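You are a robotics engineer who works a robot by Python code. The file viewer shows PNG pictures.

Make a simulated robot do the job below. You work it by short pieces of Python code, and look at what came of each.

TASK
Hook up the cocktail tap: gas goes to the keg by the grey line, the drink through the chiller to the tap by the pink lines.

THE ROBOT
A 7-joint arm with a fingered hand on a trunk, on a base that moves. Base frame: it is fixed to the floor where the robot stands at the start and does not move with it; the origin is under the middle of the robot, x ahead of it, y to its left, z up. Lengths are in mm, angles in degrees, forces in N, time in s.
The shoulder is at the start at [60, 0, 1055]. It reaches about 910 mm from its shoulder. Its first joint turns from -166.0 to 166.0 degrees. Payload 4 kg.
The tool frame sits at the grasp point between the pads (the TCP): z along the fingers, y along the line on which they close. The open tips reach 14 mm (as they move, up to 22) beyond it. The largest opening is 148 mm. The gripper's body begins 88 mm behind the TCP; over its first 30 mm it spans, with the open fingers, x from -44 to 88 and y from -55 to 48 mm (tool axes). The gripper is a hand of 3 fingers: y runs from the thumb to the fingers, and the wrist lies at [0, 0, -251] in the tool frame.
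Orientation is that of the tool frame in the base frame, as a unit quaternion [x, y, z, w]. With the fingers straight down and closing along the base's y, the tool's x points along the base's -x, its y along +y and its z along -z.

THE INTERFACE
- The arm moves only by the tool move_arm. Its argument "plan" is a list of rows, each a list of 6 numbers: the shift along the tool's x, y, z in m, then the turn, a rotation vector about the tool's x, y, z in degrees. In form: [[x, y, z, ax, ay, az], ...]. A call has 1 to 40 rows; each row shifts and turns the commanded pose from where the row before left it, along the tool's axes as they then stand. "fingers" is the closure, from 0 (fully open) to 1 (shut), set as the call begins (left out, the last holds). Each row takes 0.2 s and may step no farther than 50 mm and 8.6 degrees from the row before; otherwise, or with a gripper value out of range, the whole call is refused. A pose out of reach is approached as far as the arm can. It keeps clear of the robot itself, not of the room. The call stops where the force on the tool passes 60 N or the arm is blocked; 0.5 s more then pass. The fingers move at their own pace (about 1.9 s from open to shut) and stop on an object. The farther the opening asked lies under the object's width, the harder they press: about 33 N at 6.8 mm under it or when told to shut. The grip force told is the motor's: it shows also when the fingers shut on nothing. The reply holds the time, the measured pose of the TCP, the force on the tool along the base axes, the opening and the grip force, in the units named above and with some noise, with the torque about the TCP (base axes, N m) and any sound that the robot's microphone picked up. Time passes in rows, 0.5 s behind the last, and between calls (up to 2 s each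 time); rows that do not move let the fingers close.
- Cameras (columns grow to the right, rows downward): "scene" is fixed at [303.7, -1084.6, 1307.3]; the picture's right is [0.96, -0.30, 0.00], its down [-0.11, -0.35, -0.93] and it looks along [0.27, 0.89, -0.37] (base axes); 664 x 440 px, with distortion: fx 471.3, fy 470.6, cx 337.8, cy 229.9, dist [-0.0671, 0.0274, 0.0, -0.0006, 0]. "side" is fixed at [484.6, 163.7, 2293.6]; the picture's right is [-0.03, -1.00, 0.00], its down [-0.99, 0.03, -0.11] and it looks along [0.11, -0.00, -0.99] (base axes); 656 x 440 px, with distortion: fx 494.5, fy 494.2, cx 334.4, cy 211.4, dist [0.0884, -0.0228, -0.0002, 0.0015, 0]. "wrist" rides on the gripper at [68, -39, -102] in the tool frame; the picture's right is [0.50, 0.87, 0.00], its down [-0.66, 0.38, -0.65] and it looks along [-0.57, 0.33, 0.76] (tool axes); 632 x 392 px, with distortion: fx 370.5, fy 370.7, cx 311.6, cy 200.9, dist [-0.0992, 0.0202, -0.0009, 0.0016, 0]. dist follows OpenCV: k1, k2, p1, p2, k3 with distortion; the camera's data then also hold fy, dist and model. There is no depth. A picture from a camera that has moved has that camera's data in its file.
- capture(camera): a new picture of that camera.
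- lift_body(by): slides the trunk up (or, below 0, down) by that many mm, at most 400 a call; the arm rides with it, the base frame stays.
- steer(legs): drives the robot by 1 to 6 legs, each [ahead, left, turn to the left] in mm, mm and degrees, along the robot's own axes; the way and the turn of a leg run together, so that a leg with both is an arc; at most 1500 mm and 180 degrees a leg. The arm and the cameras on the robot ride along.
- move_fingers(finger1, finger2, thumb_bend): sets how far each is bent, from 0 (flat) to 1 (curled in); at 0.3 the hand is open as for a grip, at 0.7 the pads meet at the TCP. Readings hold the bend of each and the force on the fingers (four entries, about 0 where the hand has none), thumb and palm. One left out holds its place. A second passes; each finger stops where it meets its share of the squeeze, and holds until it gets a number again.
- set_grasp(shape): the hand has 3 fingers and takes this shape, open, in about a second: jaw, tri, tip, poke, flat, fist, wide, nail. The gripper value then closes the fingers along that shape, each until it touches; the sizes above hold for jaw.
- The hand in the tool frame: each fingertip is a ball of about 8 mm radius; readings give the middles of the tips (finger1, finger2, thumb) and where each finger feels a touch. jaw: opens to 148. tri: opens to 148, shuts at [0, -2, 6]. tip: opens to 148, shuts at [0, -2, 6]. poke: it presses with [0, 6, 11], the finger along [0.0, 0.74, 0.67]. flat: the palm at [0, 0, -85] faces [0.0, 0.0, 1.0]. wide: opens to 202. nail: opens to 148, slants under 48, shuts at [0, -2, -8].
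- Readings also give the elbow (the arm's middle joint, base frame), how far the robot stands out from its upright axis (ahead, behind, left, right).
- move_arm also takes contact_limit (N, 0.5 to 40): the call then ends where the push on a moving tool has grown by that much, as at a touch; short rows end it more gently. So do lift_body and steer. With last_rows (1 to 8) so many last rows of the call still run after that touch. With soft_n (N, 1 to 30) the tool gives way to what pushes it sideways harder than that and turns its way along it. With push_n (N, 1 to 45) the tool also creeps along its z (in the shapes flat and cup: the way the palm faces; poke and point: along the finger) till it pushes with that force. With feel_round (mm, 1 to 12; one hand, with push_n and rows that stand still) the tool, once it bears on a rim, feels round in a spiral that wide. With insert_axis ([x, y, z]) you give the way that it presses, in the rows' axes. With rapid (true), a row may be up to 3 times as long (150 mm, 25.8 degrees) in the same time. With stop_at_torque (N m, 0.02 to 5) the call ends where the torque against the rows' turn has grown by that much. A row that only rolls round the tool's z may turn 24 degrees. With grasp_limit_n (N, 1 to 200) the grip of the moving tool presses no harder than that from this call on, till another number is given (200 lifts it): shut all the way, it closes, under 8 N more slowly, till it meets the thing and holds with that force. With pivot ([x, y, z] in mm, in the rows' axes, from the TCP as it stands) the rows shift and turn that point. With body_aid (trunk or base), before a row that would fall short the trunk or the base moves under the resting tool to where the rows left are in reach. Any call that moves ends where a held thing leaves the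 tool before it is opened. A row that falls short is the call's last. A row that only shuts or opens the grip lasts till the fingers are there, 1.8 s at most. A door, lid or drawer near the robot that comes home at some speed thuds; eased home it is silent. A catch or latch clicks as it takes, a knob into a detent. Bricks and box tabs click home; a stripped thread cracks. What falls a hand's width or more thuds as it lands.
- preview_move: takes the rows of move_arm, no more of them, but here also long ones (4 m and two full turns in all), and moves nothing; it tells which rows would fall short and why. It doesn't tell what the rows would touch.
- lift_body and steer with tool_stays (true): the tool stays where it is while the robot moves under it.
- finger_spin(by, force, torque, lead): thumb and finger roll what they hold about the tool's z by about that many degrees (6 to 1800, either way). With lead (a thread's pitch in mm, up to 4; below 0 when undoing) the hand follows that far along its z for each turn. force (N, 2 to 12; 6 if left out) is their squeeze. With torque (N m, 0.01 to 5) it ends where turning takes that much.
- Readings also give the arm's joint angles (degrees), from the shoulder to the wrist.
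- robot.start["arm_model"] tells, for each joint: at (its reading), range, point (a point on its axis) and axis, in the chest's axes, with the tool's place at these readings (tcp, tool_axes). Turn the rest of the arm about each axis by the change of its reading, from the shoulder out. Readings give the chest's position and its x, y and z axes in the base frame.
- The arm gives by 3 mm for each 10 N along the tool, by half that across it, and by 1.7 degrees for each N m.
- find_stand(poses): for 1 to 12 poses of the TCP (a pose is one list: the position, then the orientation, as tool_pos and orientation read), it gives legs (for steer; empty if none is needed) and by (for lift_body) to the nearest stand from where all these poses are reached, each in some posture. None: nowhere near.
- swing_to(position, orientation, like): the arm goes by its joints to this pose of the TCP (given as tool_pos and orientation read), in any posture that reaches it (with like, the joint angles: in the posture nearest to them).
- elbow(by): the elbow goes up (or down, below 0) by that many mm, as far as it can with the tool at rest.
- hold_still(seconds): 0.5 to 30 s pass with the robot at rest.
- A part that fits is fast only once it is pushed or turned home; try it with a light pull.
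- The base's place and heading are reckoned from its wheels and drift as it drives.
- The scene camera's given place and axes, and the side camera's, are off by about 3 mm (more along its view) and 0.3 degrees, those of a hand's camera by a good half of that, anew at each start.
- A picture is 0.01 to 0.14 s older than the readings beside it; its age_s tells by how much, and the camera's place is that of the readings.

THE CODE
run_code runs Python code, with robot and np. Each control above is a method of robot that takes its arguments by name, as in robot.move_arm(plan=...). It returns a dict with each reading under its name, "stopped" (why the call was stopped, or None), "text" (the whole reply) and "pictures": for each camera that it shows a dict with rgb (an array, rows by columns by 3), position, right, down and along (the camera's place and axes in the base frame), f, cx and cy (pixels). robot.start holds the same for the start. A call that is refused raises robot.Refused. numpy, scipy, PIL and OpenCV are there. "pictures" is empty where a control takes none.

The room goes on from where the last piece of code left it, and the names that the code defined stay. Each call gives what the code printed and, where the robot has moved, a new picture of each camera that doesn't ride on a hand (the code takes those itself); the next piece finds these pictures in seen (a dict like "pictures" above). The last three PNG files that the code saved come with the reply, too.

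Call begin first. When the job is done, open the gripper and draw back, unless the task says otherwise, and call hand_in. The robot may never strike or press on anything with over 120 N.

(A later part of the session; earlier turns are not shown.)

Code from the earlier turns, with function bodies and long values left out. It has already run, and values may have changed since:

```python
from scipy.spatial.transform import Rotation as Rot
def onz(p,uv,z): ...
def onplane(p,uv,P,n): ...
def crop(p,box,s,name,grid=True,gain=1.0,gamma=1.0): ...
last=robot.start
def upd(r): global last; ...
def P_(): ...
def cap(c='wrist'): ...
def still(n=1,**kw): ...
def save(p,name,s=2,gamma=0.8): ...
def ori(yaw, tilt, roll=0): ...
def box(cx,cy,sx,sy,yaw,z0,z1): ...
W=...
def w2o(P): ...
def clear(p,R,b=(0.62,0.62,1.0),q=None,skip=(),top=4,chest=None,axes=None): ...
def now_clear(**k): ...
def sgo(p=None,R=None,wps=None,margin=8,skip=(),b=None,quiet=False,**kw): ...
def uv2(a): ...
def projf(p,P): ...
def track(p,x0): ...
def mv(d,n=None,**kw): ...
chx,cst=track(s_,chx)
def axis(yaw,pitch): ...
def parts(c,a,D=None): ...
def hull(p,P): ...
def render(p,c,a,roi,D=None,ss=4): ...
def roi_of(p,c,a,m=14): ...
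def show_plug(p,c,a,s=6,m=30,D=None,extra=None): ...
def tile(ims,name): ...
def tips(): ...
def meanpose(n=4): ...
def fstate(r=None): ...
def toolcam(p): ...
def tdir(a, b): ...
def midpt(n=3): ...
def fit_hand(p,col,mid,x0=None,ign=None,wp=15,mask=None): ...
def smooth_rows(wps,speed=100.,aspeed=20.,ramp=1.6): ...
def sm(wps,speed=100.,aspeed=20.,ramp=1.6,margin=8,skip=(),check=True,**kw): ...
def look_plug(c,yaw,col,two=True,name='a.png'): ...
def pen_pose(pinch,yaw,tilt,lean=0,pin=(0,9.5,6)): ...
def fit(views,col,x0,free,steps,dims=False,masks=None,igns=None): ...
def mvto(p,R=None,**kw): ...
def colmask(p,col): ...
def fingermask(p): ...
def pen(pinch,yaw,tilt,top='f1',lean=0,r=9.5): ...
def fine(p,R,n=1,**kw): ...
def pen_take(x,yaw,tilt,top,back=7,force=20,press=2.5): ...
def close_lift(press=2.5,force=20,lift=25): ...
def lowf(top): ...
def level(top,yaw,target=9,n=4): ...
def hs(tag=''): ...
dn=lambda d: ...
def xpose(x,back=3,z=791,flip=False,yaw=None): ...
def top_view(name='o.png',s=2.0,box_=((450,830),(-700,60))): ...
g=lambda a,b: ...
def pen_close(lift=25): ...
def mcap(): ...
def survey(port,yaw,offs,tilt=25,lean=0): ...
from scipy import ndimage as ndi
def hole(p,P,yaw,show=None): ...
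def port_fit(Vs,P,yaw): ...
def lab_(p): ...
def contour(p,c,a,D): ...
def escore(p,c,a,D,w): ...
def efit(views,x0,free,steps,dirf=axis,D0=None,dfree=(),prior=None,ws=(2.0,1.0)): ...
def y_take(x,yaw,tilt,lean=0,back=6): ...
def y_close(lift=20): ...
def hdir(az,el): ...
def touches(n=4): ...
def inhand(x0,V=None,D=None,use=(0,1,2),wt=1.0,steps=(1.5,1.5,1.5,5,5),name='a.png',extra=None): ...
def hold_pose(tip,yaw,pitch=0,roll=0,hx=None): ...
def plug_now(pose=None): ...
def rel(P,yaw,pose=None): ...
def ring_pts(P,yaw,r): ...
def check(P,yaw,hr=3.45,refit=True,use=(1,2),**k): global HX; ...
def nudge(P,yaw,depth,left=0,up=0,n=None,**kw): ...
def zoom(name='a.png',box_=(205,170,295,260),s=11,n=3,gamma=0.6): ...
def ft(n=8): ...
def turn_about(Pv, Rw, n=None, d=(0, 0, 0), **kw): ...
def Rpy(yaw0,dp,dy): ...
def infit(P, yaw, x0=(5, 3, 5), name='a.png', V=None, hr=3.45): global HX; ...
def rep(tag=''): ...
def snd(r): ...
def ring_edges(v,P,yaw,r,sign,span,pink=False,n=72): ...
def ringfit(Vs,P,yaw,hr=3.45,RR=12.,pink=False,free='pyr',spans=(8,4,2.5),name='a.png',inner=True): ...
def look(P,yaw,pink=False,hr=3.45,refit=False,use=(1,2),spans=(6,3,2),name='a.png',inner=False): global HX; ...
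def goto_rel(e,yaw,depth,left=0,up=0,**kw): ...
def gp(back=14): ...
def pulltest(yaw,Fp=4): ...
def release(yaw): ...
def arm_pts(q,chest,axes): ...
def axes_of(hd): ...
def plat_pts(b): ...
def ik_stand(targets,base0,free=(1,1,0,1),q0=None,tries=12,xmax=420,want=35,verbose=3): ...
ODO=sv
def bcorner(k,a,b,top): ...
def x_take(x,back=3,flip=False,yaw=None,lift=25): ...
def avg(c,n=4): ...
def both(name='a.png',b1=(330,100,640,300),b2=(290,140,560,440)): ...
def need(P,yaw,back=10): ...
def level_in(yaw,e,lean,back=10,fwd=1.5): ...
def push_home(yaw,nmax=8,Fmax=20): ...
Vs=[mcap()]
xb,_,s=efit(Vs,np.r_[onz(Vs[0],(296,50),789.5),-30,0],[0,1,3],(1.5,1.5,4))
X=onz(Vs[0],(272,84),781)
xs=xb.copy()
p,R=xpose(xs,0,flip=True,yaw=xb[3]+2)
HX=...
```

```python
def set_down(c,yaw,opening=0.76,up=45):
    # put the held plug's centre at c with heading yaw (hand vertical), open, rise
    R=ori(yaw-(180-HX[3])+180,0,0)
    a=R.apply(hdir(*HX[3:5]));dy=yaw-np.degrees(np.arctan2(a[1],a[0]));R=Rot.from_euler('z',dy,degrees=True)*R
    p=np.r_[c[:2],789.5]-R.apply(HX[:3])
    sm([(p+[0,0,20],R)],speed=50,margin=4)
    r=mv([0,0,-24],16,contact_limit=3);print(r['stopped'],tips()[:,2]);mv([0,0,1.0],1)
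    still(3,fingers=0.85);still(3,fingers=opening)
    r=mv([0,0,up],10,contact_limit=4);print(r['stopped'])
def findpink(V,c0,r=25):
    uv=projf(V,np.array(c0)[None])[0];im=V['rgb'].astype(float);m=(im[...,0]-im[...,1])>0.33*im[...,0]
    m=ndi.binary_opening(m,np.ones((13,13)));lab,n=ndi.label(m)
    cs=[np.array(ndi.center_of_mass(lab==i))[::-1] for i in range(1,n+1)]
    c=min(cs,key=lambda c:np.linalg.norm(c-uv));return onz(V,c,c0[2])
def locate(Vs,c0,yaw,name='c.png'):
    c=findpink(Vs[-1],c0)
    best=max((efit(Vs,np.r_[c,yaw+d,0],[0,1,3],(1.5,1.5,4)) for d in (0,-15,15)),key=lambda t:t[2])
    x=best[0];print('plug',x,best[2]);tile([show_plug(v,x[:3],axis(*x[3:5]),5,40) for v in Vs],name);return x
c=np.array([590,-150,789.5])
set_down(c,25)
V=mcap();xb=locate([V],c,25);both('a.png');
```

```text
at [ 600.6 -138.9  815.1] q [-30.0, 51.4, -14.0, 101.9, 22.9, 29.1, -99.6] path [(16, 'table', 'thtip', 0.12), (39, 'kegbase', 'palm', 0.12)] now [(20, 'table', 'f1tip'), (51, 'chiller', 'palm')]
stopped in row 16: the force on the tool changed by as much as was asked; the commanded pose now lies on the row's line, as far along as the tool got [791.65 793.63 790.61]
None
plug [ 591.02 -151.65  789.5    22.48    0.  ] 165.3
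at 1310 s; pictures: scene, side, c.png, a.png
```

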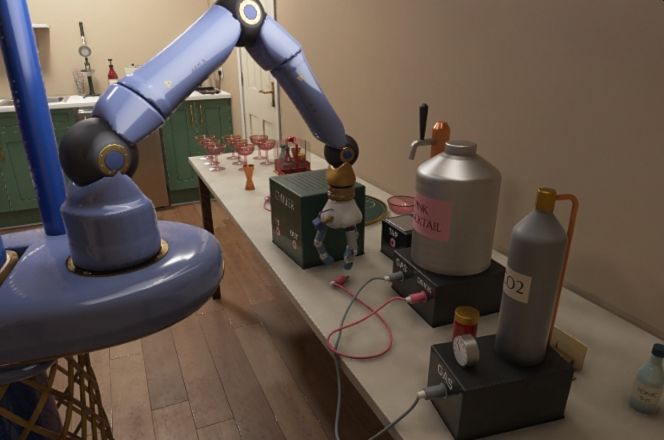

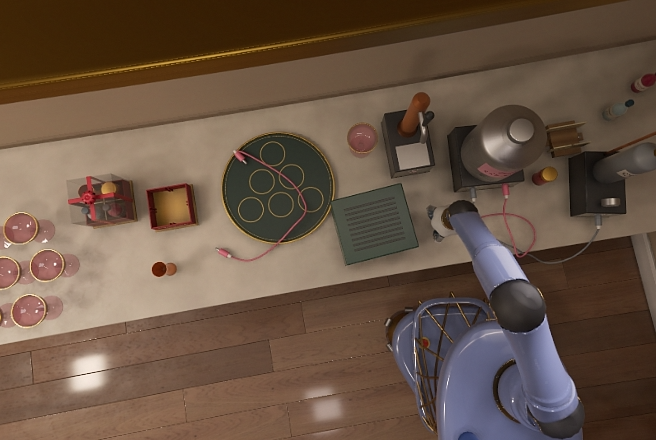

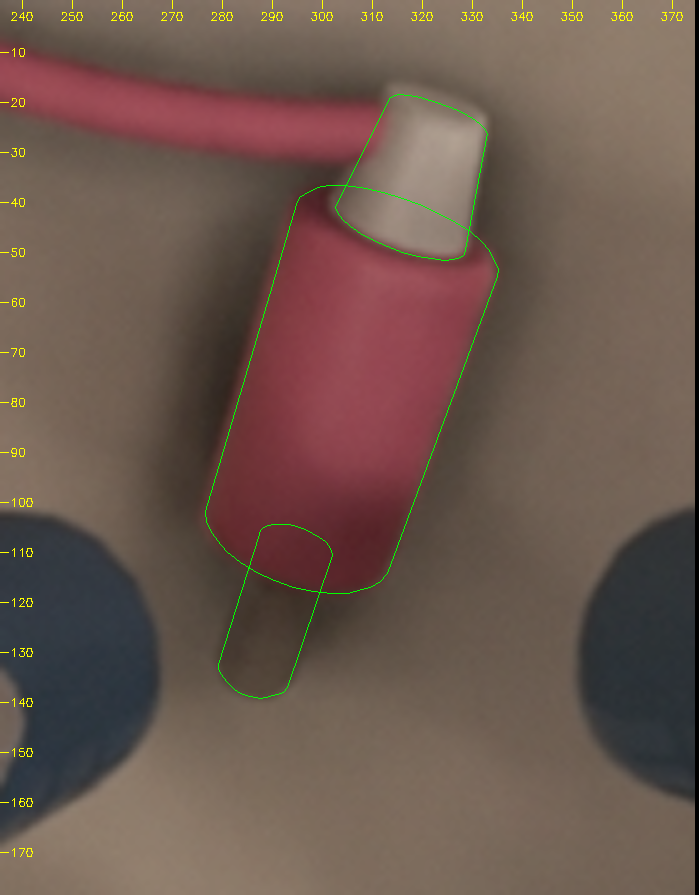

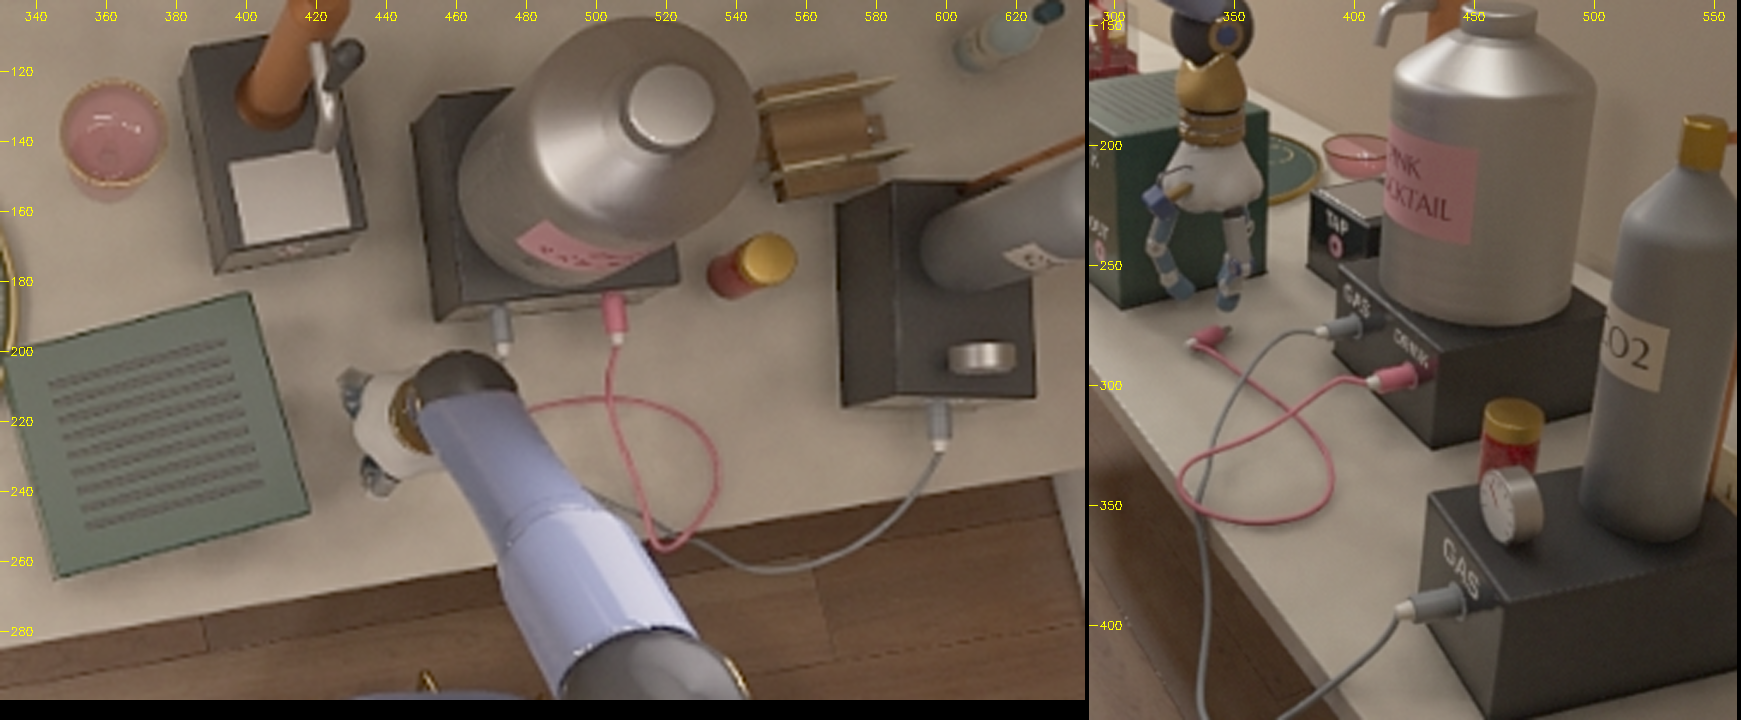

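```python
p,R=xpose(xb,1,flip=True,yaw=xb[3]+5)
sgo(p+[0,0,40],R,step=15,fingers=0.77)
V=mcap();xb=locate([V],xb[:3],xb[3])
if x_take(xb,1,True,xb[3]+5):
    HX=inhand(np.array([-11,-7.5,8,191,0.]),name='b.png',use=(1,2),steps=(3,1.5,1.5,5,5))
```

```text
at [ 588.5 -147.1  837.2] q [-26.5, 46.5, -9.9, 105.7, 14.9, 29.2, -110.7] F [-0.2, 0.0, 0.2] path [(42, 'table', 'f1tip', 0.88), (52, 'chiller', 'palm', 0.12)] now [(42, 'table', 'f1tip'), (57, 'chiller', 'palm')]
plug [ 591.63 -149.54  789.5    22.58    0.  ] 170.6
[-25.8, 49.8, -8.9, 104.6, 15.1, 26.9, -110.6] [(56, 'chiller', 'palm'), (58, 'plugG', 'th'), (78, 'kegbase', 'th'), (109, 'keg', 'th')]
touch [[ 562.69 -144.64  789.2 ]
 [ 601.61 -123.68  789.03]
 [ 600.57 -167.81  788.57]] [[21.5, 12.9, 14.7], None, None] [ 0.11 -0.31 -1.9 ] [(56, 'chiller', 'palm'), (57, 'plugG', 'th'), (78, 'kegbase', 'th'), (114, 'keg', 'th')]
shut [[5.2, 3.0, 0.1], [-5.2, 6.7, 0.9], [-0.1, -15.7, 4.4]] [0.0, 18.8, 16.3] [None, [-3.2, 4.8, 0.6], [0.3, -12.8, 4.3]] [-0.29, 0.07, 0.93] 19.4 19.4 None
wait [[3.1, 2.8, -1.0], [-2.5, 9.1, 0.2], [0.0, -15.6, 5.8]] [24.2, 19.4, 17.6] [[1.0, 3.7, 2.6], [-0.8, 5.2, 2.2], [0.0, -14.4, 4.1]] [0.09, 0.13, -0.01] 19.3 18.8 None
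None
up [[3.1, 2.8, -1.0], [-2.5, 9.1, 0.2], [0.0, -15.6, 5.8]] [24.2, 19.4, 17.6] [[0.9, 4.0, 2.3], [-0.8, 5.1, 1.9], [-0.1, -13.9, 4.2]] [0.05, -0.15, -0.12] 19.9 18.8 None
in hand [-18.07  -5.9    5.49 185.6    3.79] score 132.8 tip [-48.16  -8.85   7.49] touch s,r [(-20.0, 8.1), (-18.0, 9.2), (-17.1, 9.7)]
at 1327 s; pictures: scene, side, c.png, a.png, b.png
```

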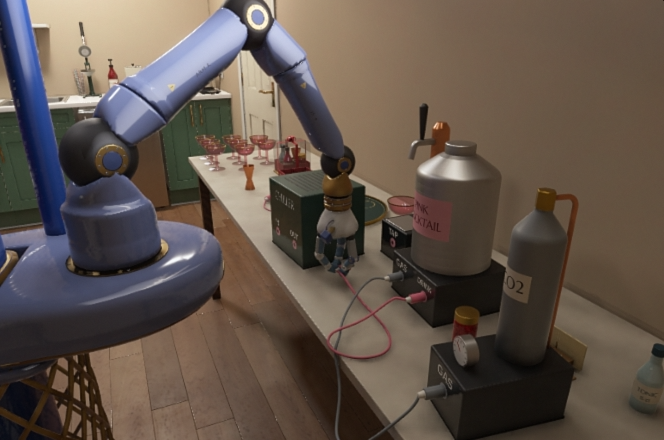

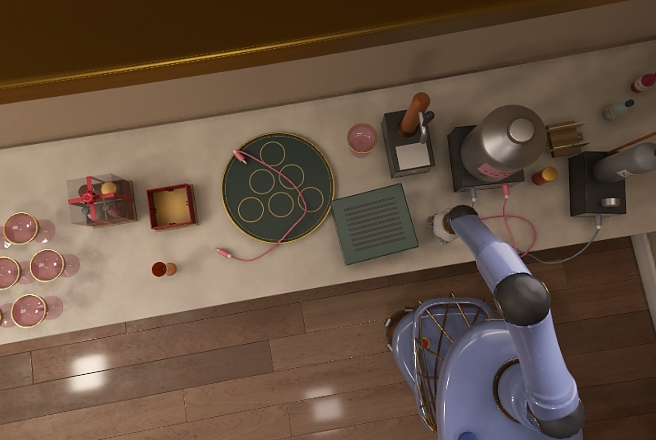

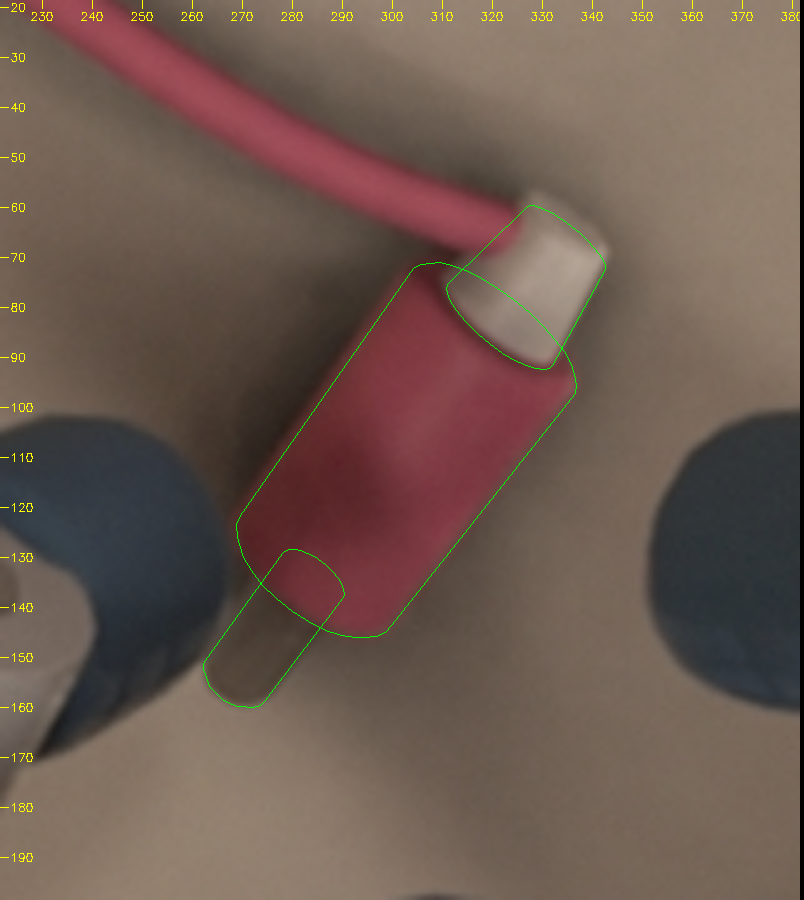

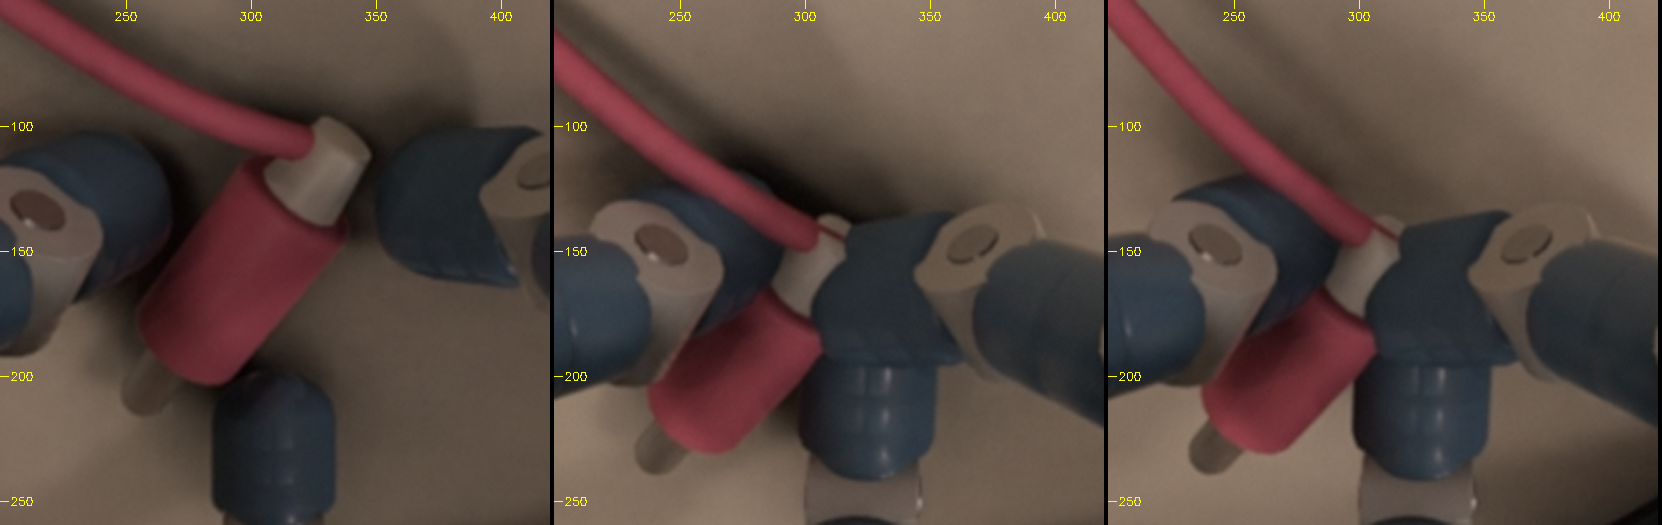

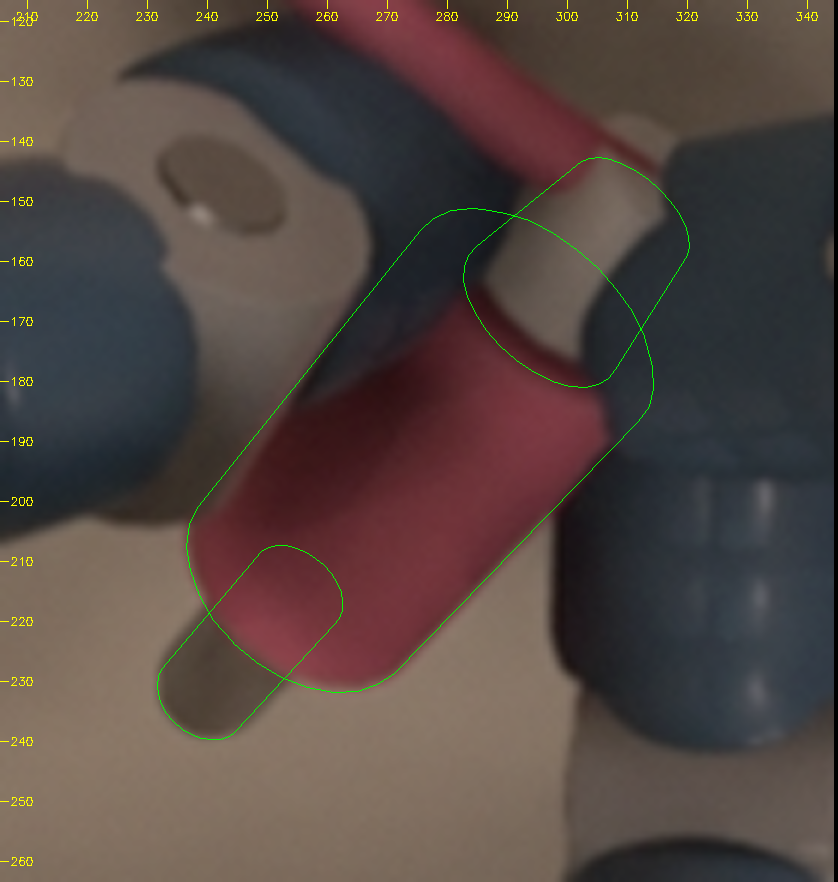

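```python
chx,err=track(cap('side'),chx);print(chx,err)
def ch_ports(x): 
    c=np.r_[x[:2],830.];return c-uv2(x[2])*88.5+uv2(x[2]+90)*49,c-uv2(x[2])*88.5-uv2(x[2]+90)*49
PI_w,PO_w=ch_ports(chx);PI=w2o(PI_w);YI=chx[2];print(PI)
r=sgo(wps=[hold_pose([560,-140,850],15,8),hold_pose([490,-80,850],13,10)],step=15,contact_limit=3);hs();both('a.png',(300,130,610,330))
r=sgo(wps=[hold_pose([465,0,845],13,10)],step=15,contact_limit=3);hs();both('b.png',(300,130,610,330));
```

```text
[598.9   56.28  12.75] 0.9
[494.76  90.54 830.  ]
at [441.7 -88.1 845.2] q [-46.8, 34.5, -6.4, 138.8, 31.0, -6.4, -97.3] F [0.2, -0.1, 0.0] path [(28, 'table', 'thtip', 0.12), (41, 'chiller', 'f2', 1.38)] now [(53, 'table', 'thtip'), (60, 'chiller', 'f2')]
 [[3.1, 2.8, -1.0], [-2.5, 9.1, 0.2], [0.0, -15.6, 5.8]] [23.8, 19.3, 17.4] [[0.7, 4.4, 2.0], [-0.3, 6.0, 1.2], [0.0, -13.7, 4.4]] None 19.9 18.8 None
at [415.7  -5.7 840.6] q [-70.7, 39.3, -18.2, 130.1, 39.1, 2.5, -89.7] F [1.0, 0.3, 0.1] path [(52, 'table', 'thtip', 0.12), (61, 'chiller', 'f2', 0.12)] now [(54, 'table', 'thtip'), (67, 'chiller', 'f2')]
 [[3.1, 2.8, -1.0], [-2.5, 9.1, 0.2], [0.0, -15.6, 5.8]] [23.5, 19.3, 17.5] [[0.7, 3.9, 1.6], [-1.8, 4.5, 2.5], [-0.1, -14.1, 4.4]] None 20.0 18.8 None
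at 1338 s; pictures: scene, side, a.png, b.png
```

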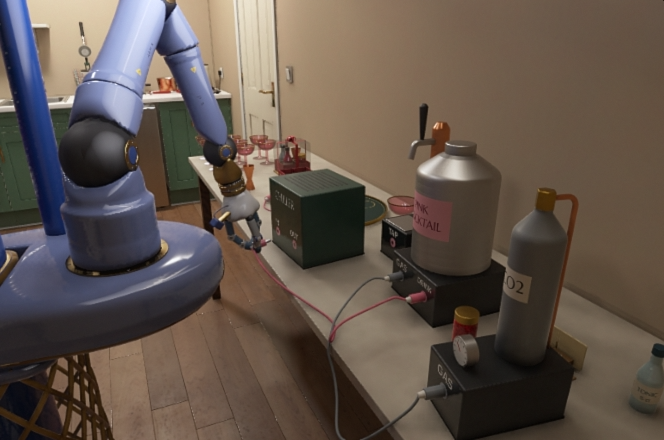

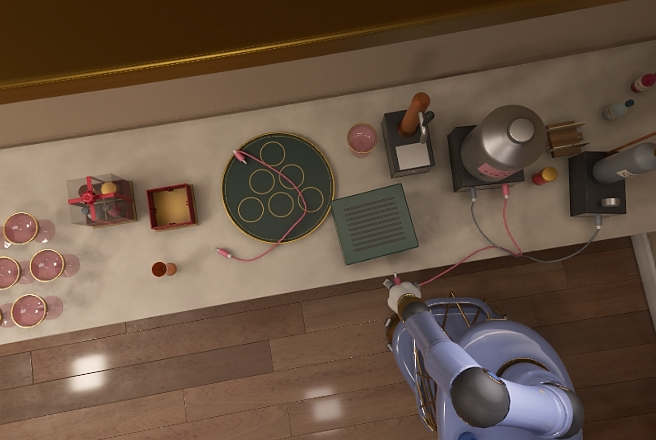

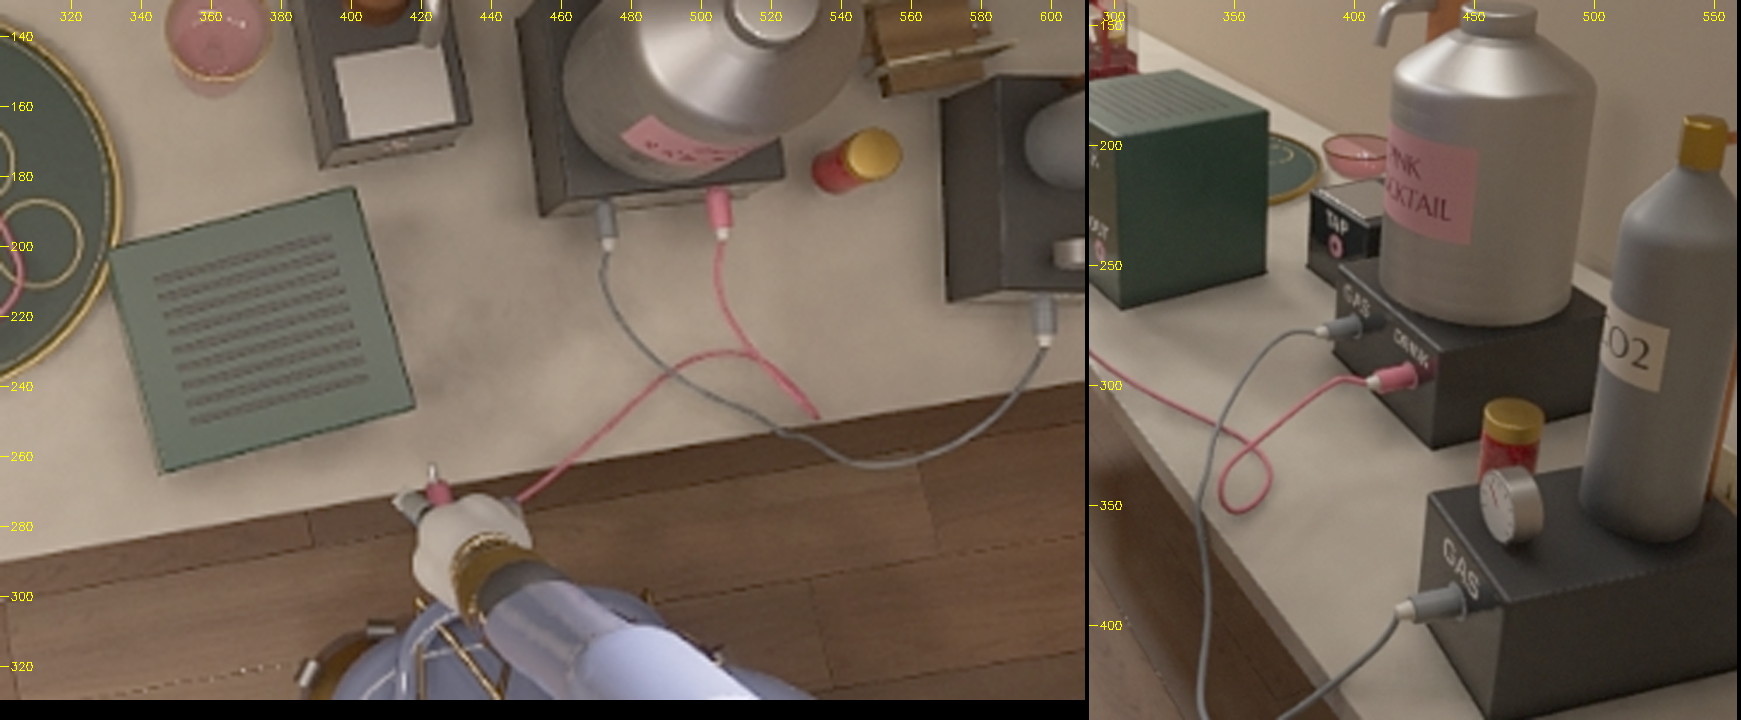

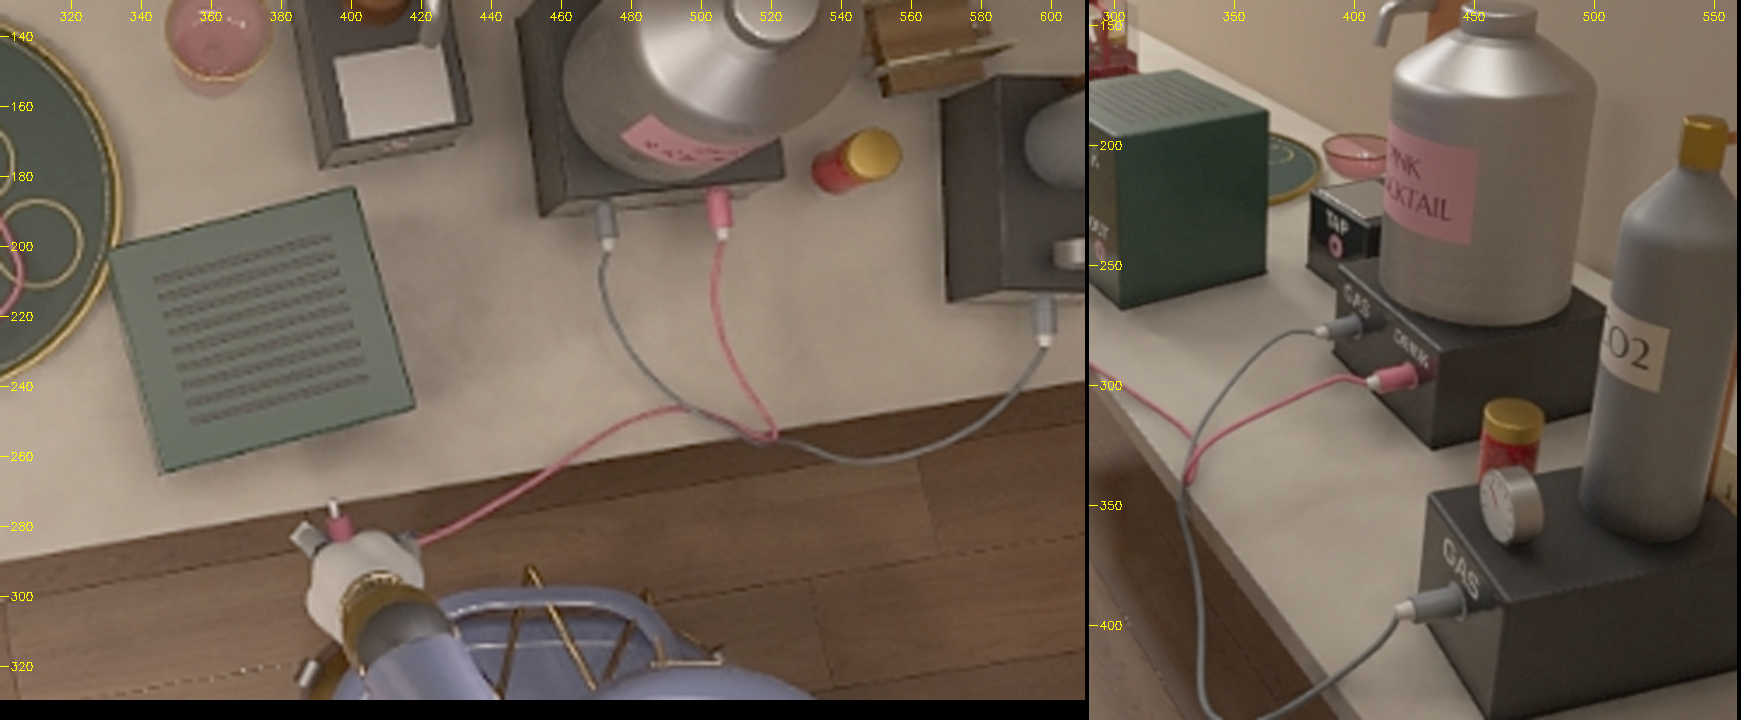

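```python
r=upd(robot.steer(legs=[[-130,150,0]],tool_stays=True));print(r['stopped'],r['robot x, y, heading'],P_(),r['joint angles'])
r=upd(robot.lift_body(by=-80,tool_stays=True));print(r['stopped'],r['chest position'],P_(),r['joint angles']);hs()
r=sgo(wps=[hold_pose(PI-uv2(YI)*40+[0,0,4],YI+2,11)],step=15,contact_limit=3);hs();both('b.png',(300,130,610,330),(200,140,470,440))
V=mcap();save(V,'a.png',2);print(projf(V,PI[None]))
```

```text
None [-28.8, -149.3, 0.9] [415.2  -5.5 840.2] [-23.8, 38.5, -3.4, 127.7, 17.5, -0.1, -104.2]
None [-30.4, -149.8, 1069.7] [414.9  -5.8 841.6] [-32.2, 25.4, -12.9, 129.0, 15.7, 12.7, -101.9]
 [[3.1, 2.8, -1.0], [-3.5, 8.4, 0.3], [0.0, -15.6, 5.8]] [23.3, 19.4, 17.4] [[1.1, 4.7, 1.7], [-1.1, 5.5, 2.1], [-0.1, -13.1, 3.4]] None 20.1 18.8 None
at [408.6  74.1 827. ] q [-46.3, 30.6, -16.1, 123.8, 15.2, 12.7, -90.7] F [-0.1, 0.6, -0.5] path [(42, 'table', 'thtip', 1.0), (59, 'chiller', 'f2', 1.0)] now [(40, 'table', 'thtip'), (58, 'chiller', 'f2')]
 [[3.1, 2.8, -1.0], [-3.5, 8.4, 0.3], [0.0, -15.6, 5.8]] [23.1, 19.5, 17.2] [[0.8, 3.0, 1.7], [-0.2, 5.3, 1.8], [-0.3, -13.7, 3.2]] None 20.0 18.8 None
[[205.52 255.78]]
at 1349 s; pictures: scene, side, b.png, a.png
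```

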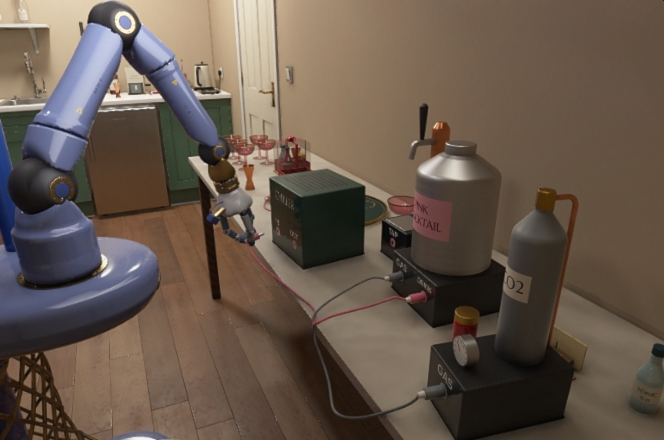

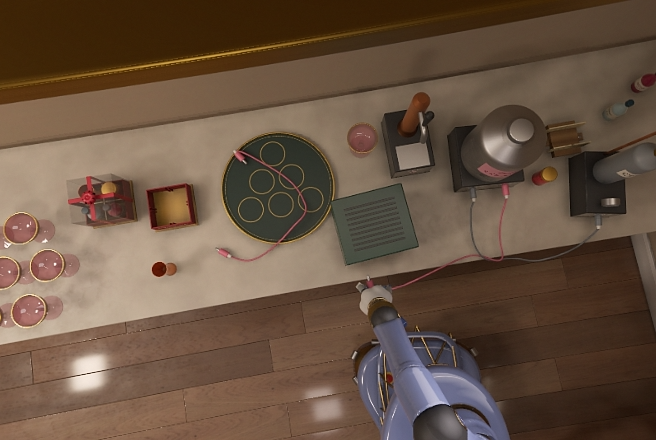

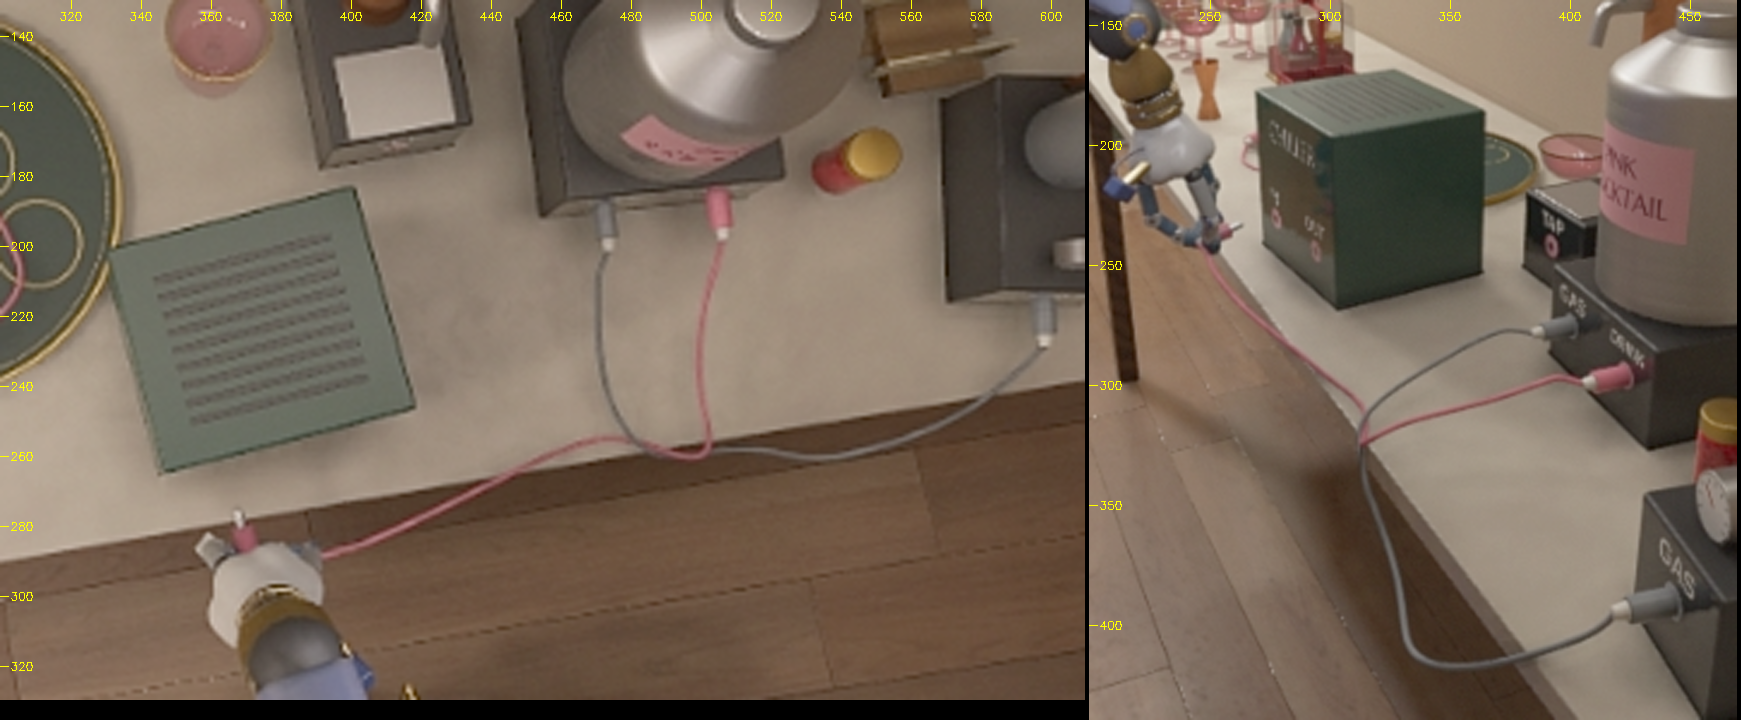

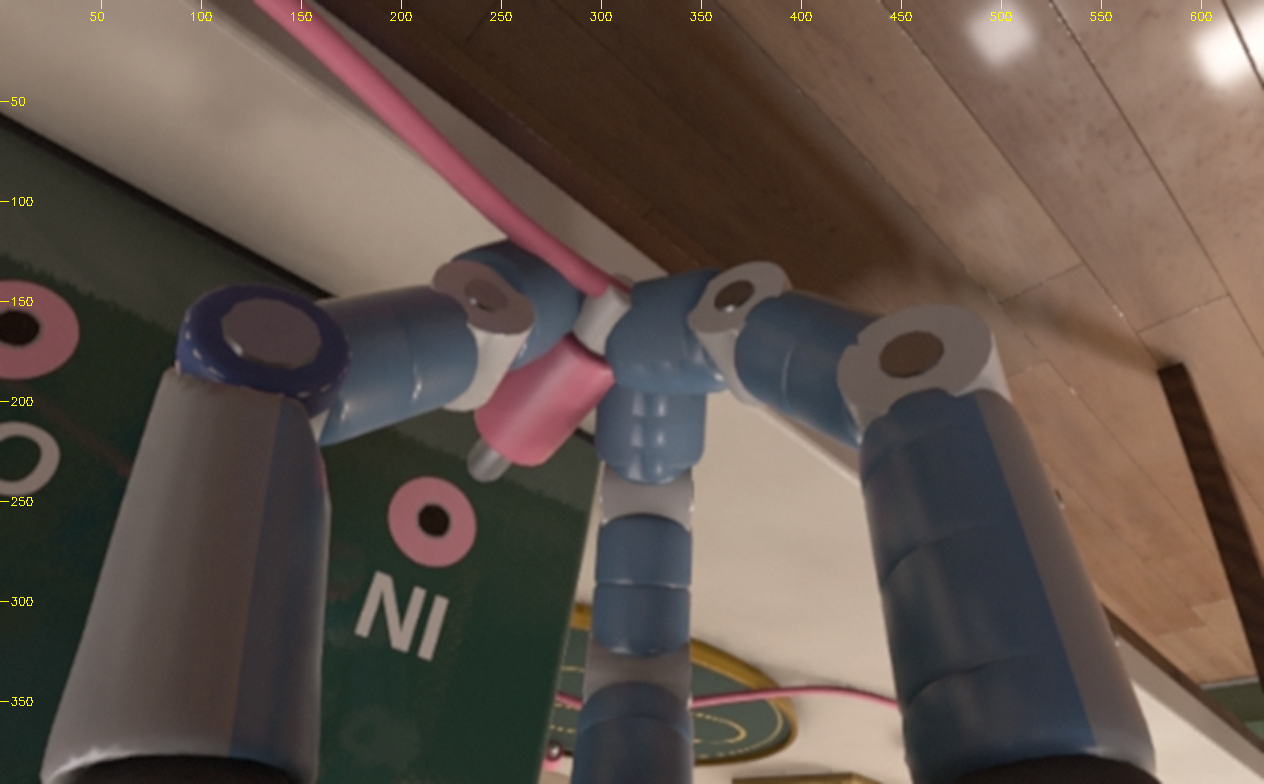

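```python
P0=onplane(V,(216,260),PI,uv2(YI))
Pn,yn=ringfit([V],P0,YI,hr=4.8,pink=True,free='p',name=None)
Po,_=ringfit([V],onplane(V,(9,164),Pn,uv2(YI)),YI,hr=4.8,pink=True,free='p',name=None);print(Po,np.degrees(np.arctan2(*(Pn-Po)[:2]*[-1,1])))
ODO[0]=np.r_[(PI_w-Pn)[:2],0];print(ODO)
PI=Pn;need(PI,YI,16)
Pn,e=look(PI,YI,pink=True,hr=4.8,refit=True,name=None)
goto_rel(e,YI,-20,contact_limit=3)
Pn,e=look(Pn,YI,pink=True,hr=4.8,name=None)
goto_rel(e,YI,-9,contact_limit=3)
Pn,e=look(Pn,YI,pink=True,hr=4.8);print(now_clear(),last['joint angles'])
```

```text
ring [492.89  96.24 830.    12.75  12.     4.88] med 0.05 [72, 24]
ring [515.21  -3.79 829.77  12.75  12.     4.99] med 0.05 [48, 17]
[515.21  -3.79 829.77] 12.577487747817875
[array([  8.87, -11.7 ,   0.  ]), 0.0]
5 [[(4, 'chiller', 'palm'), (39, 'table', 'thtip')], [(-6, 'chiller', 'palm'), (39, 'table', 'thtip')]]
12 [[(12, 'chiller', 'f2'), (39, 'table', 'thtip')], [(1, 'chiller', 'f2'), (39, 'table', 'thtip')]]
18 [[(17, 'chiller', 'f2'), (39, 'table', 'thtip')], [(7, 'chiller', 'f2'), (39, 'table', 'thtip')]]
24 [[(22, 'chiller', 'f2'), (39, 'table', 'thtip')], [(12, 'chiller', 'f2'), (39, 'table', 'thtip')]]
30 [[(28, 'chiller', 'f2'), (39, 'table', 'thtip')], [(18, 'chiller', 'f2'), (39, 'table', 'thtip')]]
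ring [492.93  96.03 830.09  12.75  12.     4.8 ] med 0.05 [72]
in hand [-19.05  -5.59   5.93 184.     2.92] score 129.6 tip [-49.24  -7.7    7.47] touch s,r [(-20.7, 8.3), (-19.1, 9.4), (-18.7, 10.0)]
{'depth': -37.1, 'left': -4.3, 'up': 2.5, 'dyaw': np.float64(3.4), 'pitch': 12.2}
move [15.73  7.97 -2.5 ] None
ring [491.26  95.85 830.76  12.75  12.     4.8 ] med 0.04 [72]
{'depth': -20.9, 'left': -0.2, 'up': -0.5, 'dyaw': np.float64(3.4), 'pitch': 12.2}
move [11.56  2.82  0.5 ] None
ring [491.95  96.46 830.26  12.75  12.     4.8 ] med 0.05 [64]
{'depth': -9.0, 'left': -0.4, 'up': 0.0, 'dyaw': np.float64(3.5), 'pitch': 12.2}
[(30, 'chiller', 'f2'), (30, 'table', 'thtip'), (192, 'tray', 'f2'), (301, 'tap', 'th')] [-44.4, 33.8, -15.4, 117.7, 14.7, 15.5, -90.8]
at 1357 s; pictures: scene, side, a.png
```

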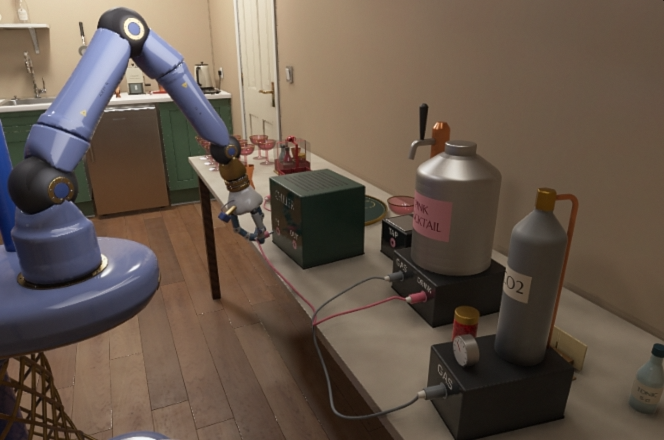

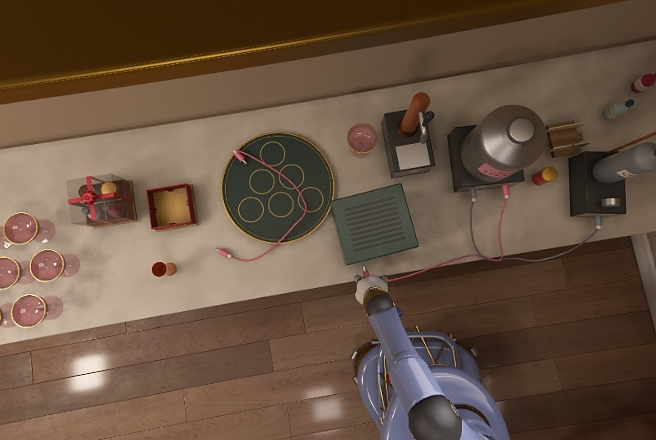

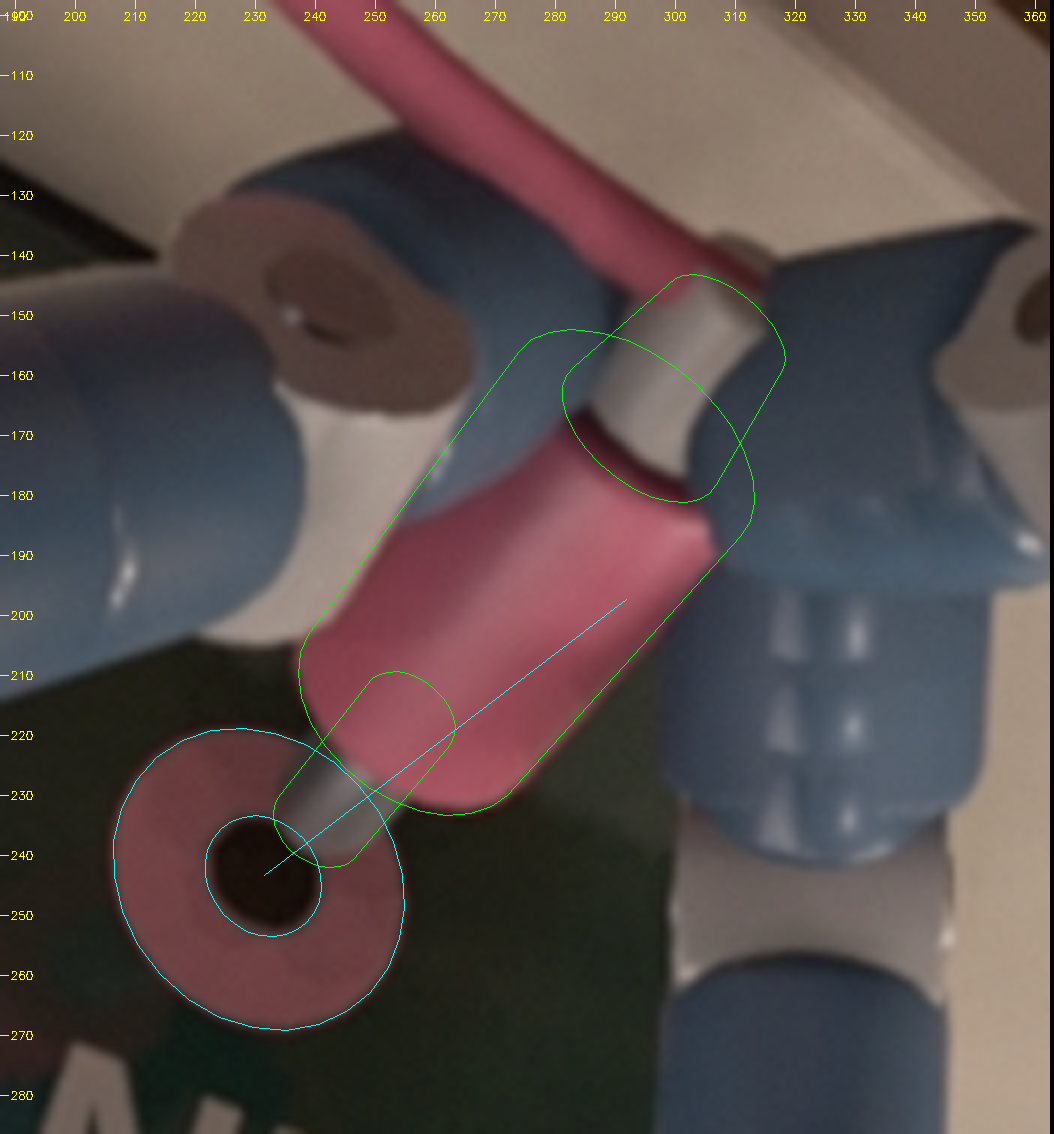

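```python
f0=ft(4)
r=mv(uv2(YI)*15.5+uv2(YI+90)*0.5+[0,0,0.5],16,contact_limit=3.5);rep('enter')
Pn,e=look(Pn+0,YI,pink=True,hr=4.8,spans=(3,2));print(now_clear())
```

```text
enter None [446.8  88.  824.4] F [0.12 0.02 0.31] T [ 10.  22. -22.]
 [[3.1, 2.8, -1.0], [-3.5, 8.4, 0.3], [0.0, -15.6, 5.8]] [23.1, 19.4, 17.4] [[0.8, 4.6, 1.7], [-1.7, 5.4, 2.0], [0.1, -13.9, 4.0]] [0.1, -0.08, -0.15] 19.8 18.8 None
ring [491.59  96.63 828.74  12.75  12.     4.8 ] med 0.04 [53]
{'depth': 4.5, 'left': 0.2, 'up': 1.4, 'dyaw': np.float64(3.5), 'pitch': 12.2}
[(17, 'chiller', 'f2'), (30, 'table', 'thtip'), (180, 'tray', 'f2'), (289, 'tap', 'th')]
at 1363 s; pictures: scene, side, a.png
```

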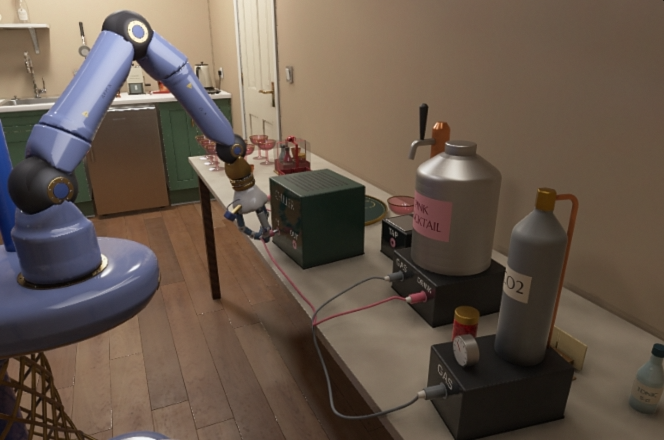

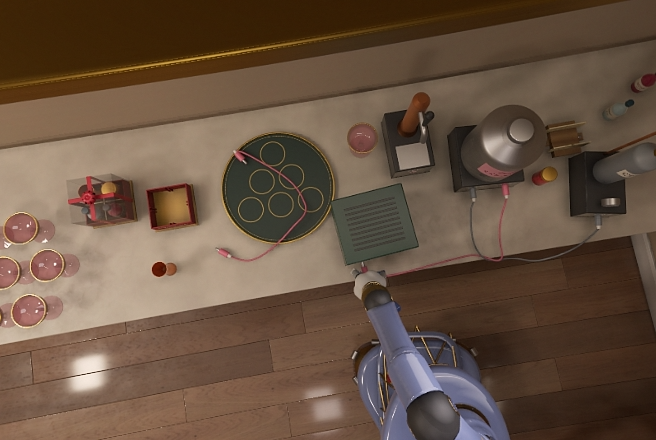

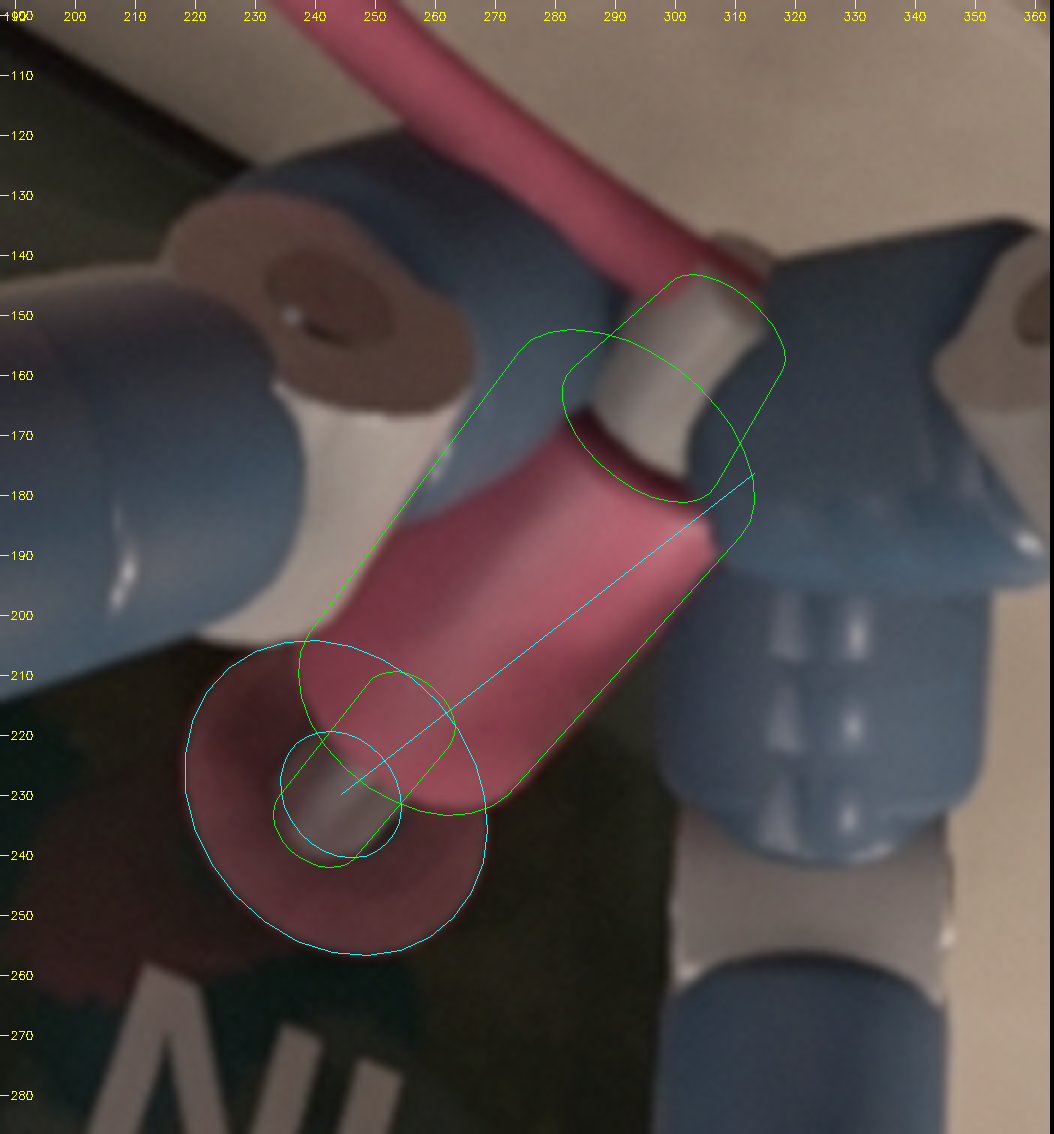

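```python
mv([0,0,-1.2],2)
r=mv(uv2(YI)*4.5,6,contact_limit=3);rep('enter')
Pn,e=look(Pn+0,YI,pink=True,hr=4.8,spans=(3,2),name='b.png');print(now_clear());zoom(box_=(205,185,295,275));
```

```text
enter None [448.8  87.9 824.6] F [-1.22  0.02 -0.35] T [-6. -2.  5.]
 [[4.2, 3.0, -0.9], [-1.5, 7.7, 0.0], [0.0, -15.6, 5.8]] [23.6, 19.5, 17.8] [[0.8, 2.7, 2.1], [-0.7, 5.0, 1.8], [-0.1, -13.8, 4.2]] [-1.28, 0.0, -0.35] 20.2 18.8 None
ring [492.82  96.26 830.19  12.75  12.     4.8 ] med 0.04 [53]
{'depth': 5.3, 'left': 0.3, 'up': 0.2, 'dyaw': np.float64(3.4), 'pitch': 12.2}
[(15, 'chiller', 'f2'), (30, 'table', 'thtip'), (179, 'tray', 'f2'), (287, 'tap', 'th')]
at 1367 s; pictures: scene, side, b.png, a.png
```

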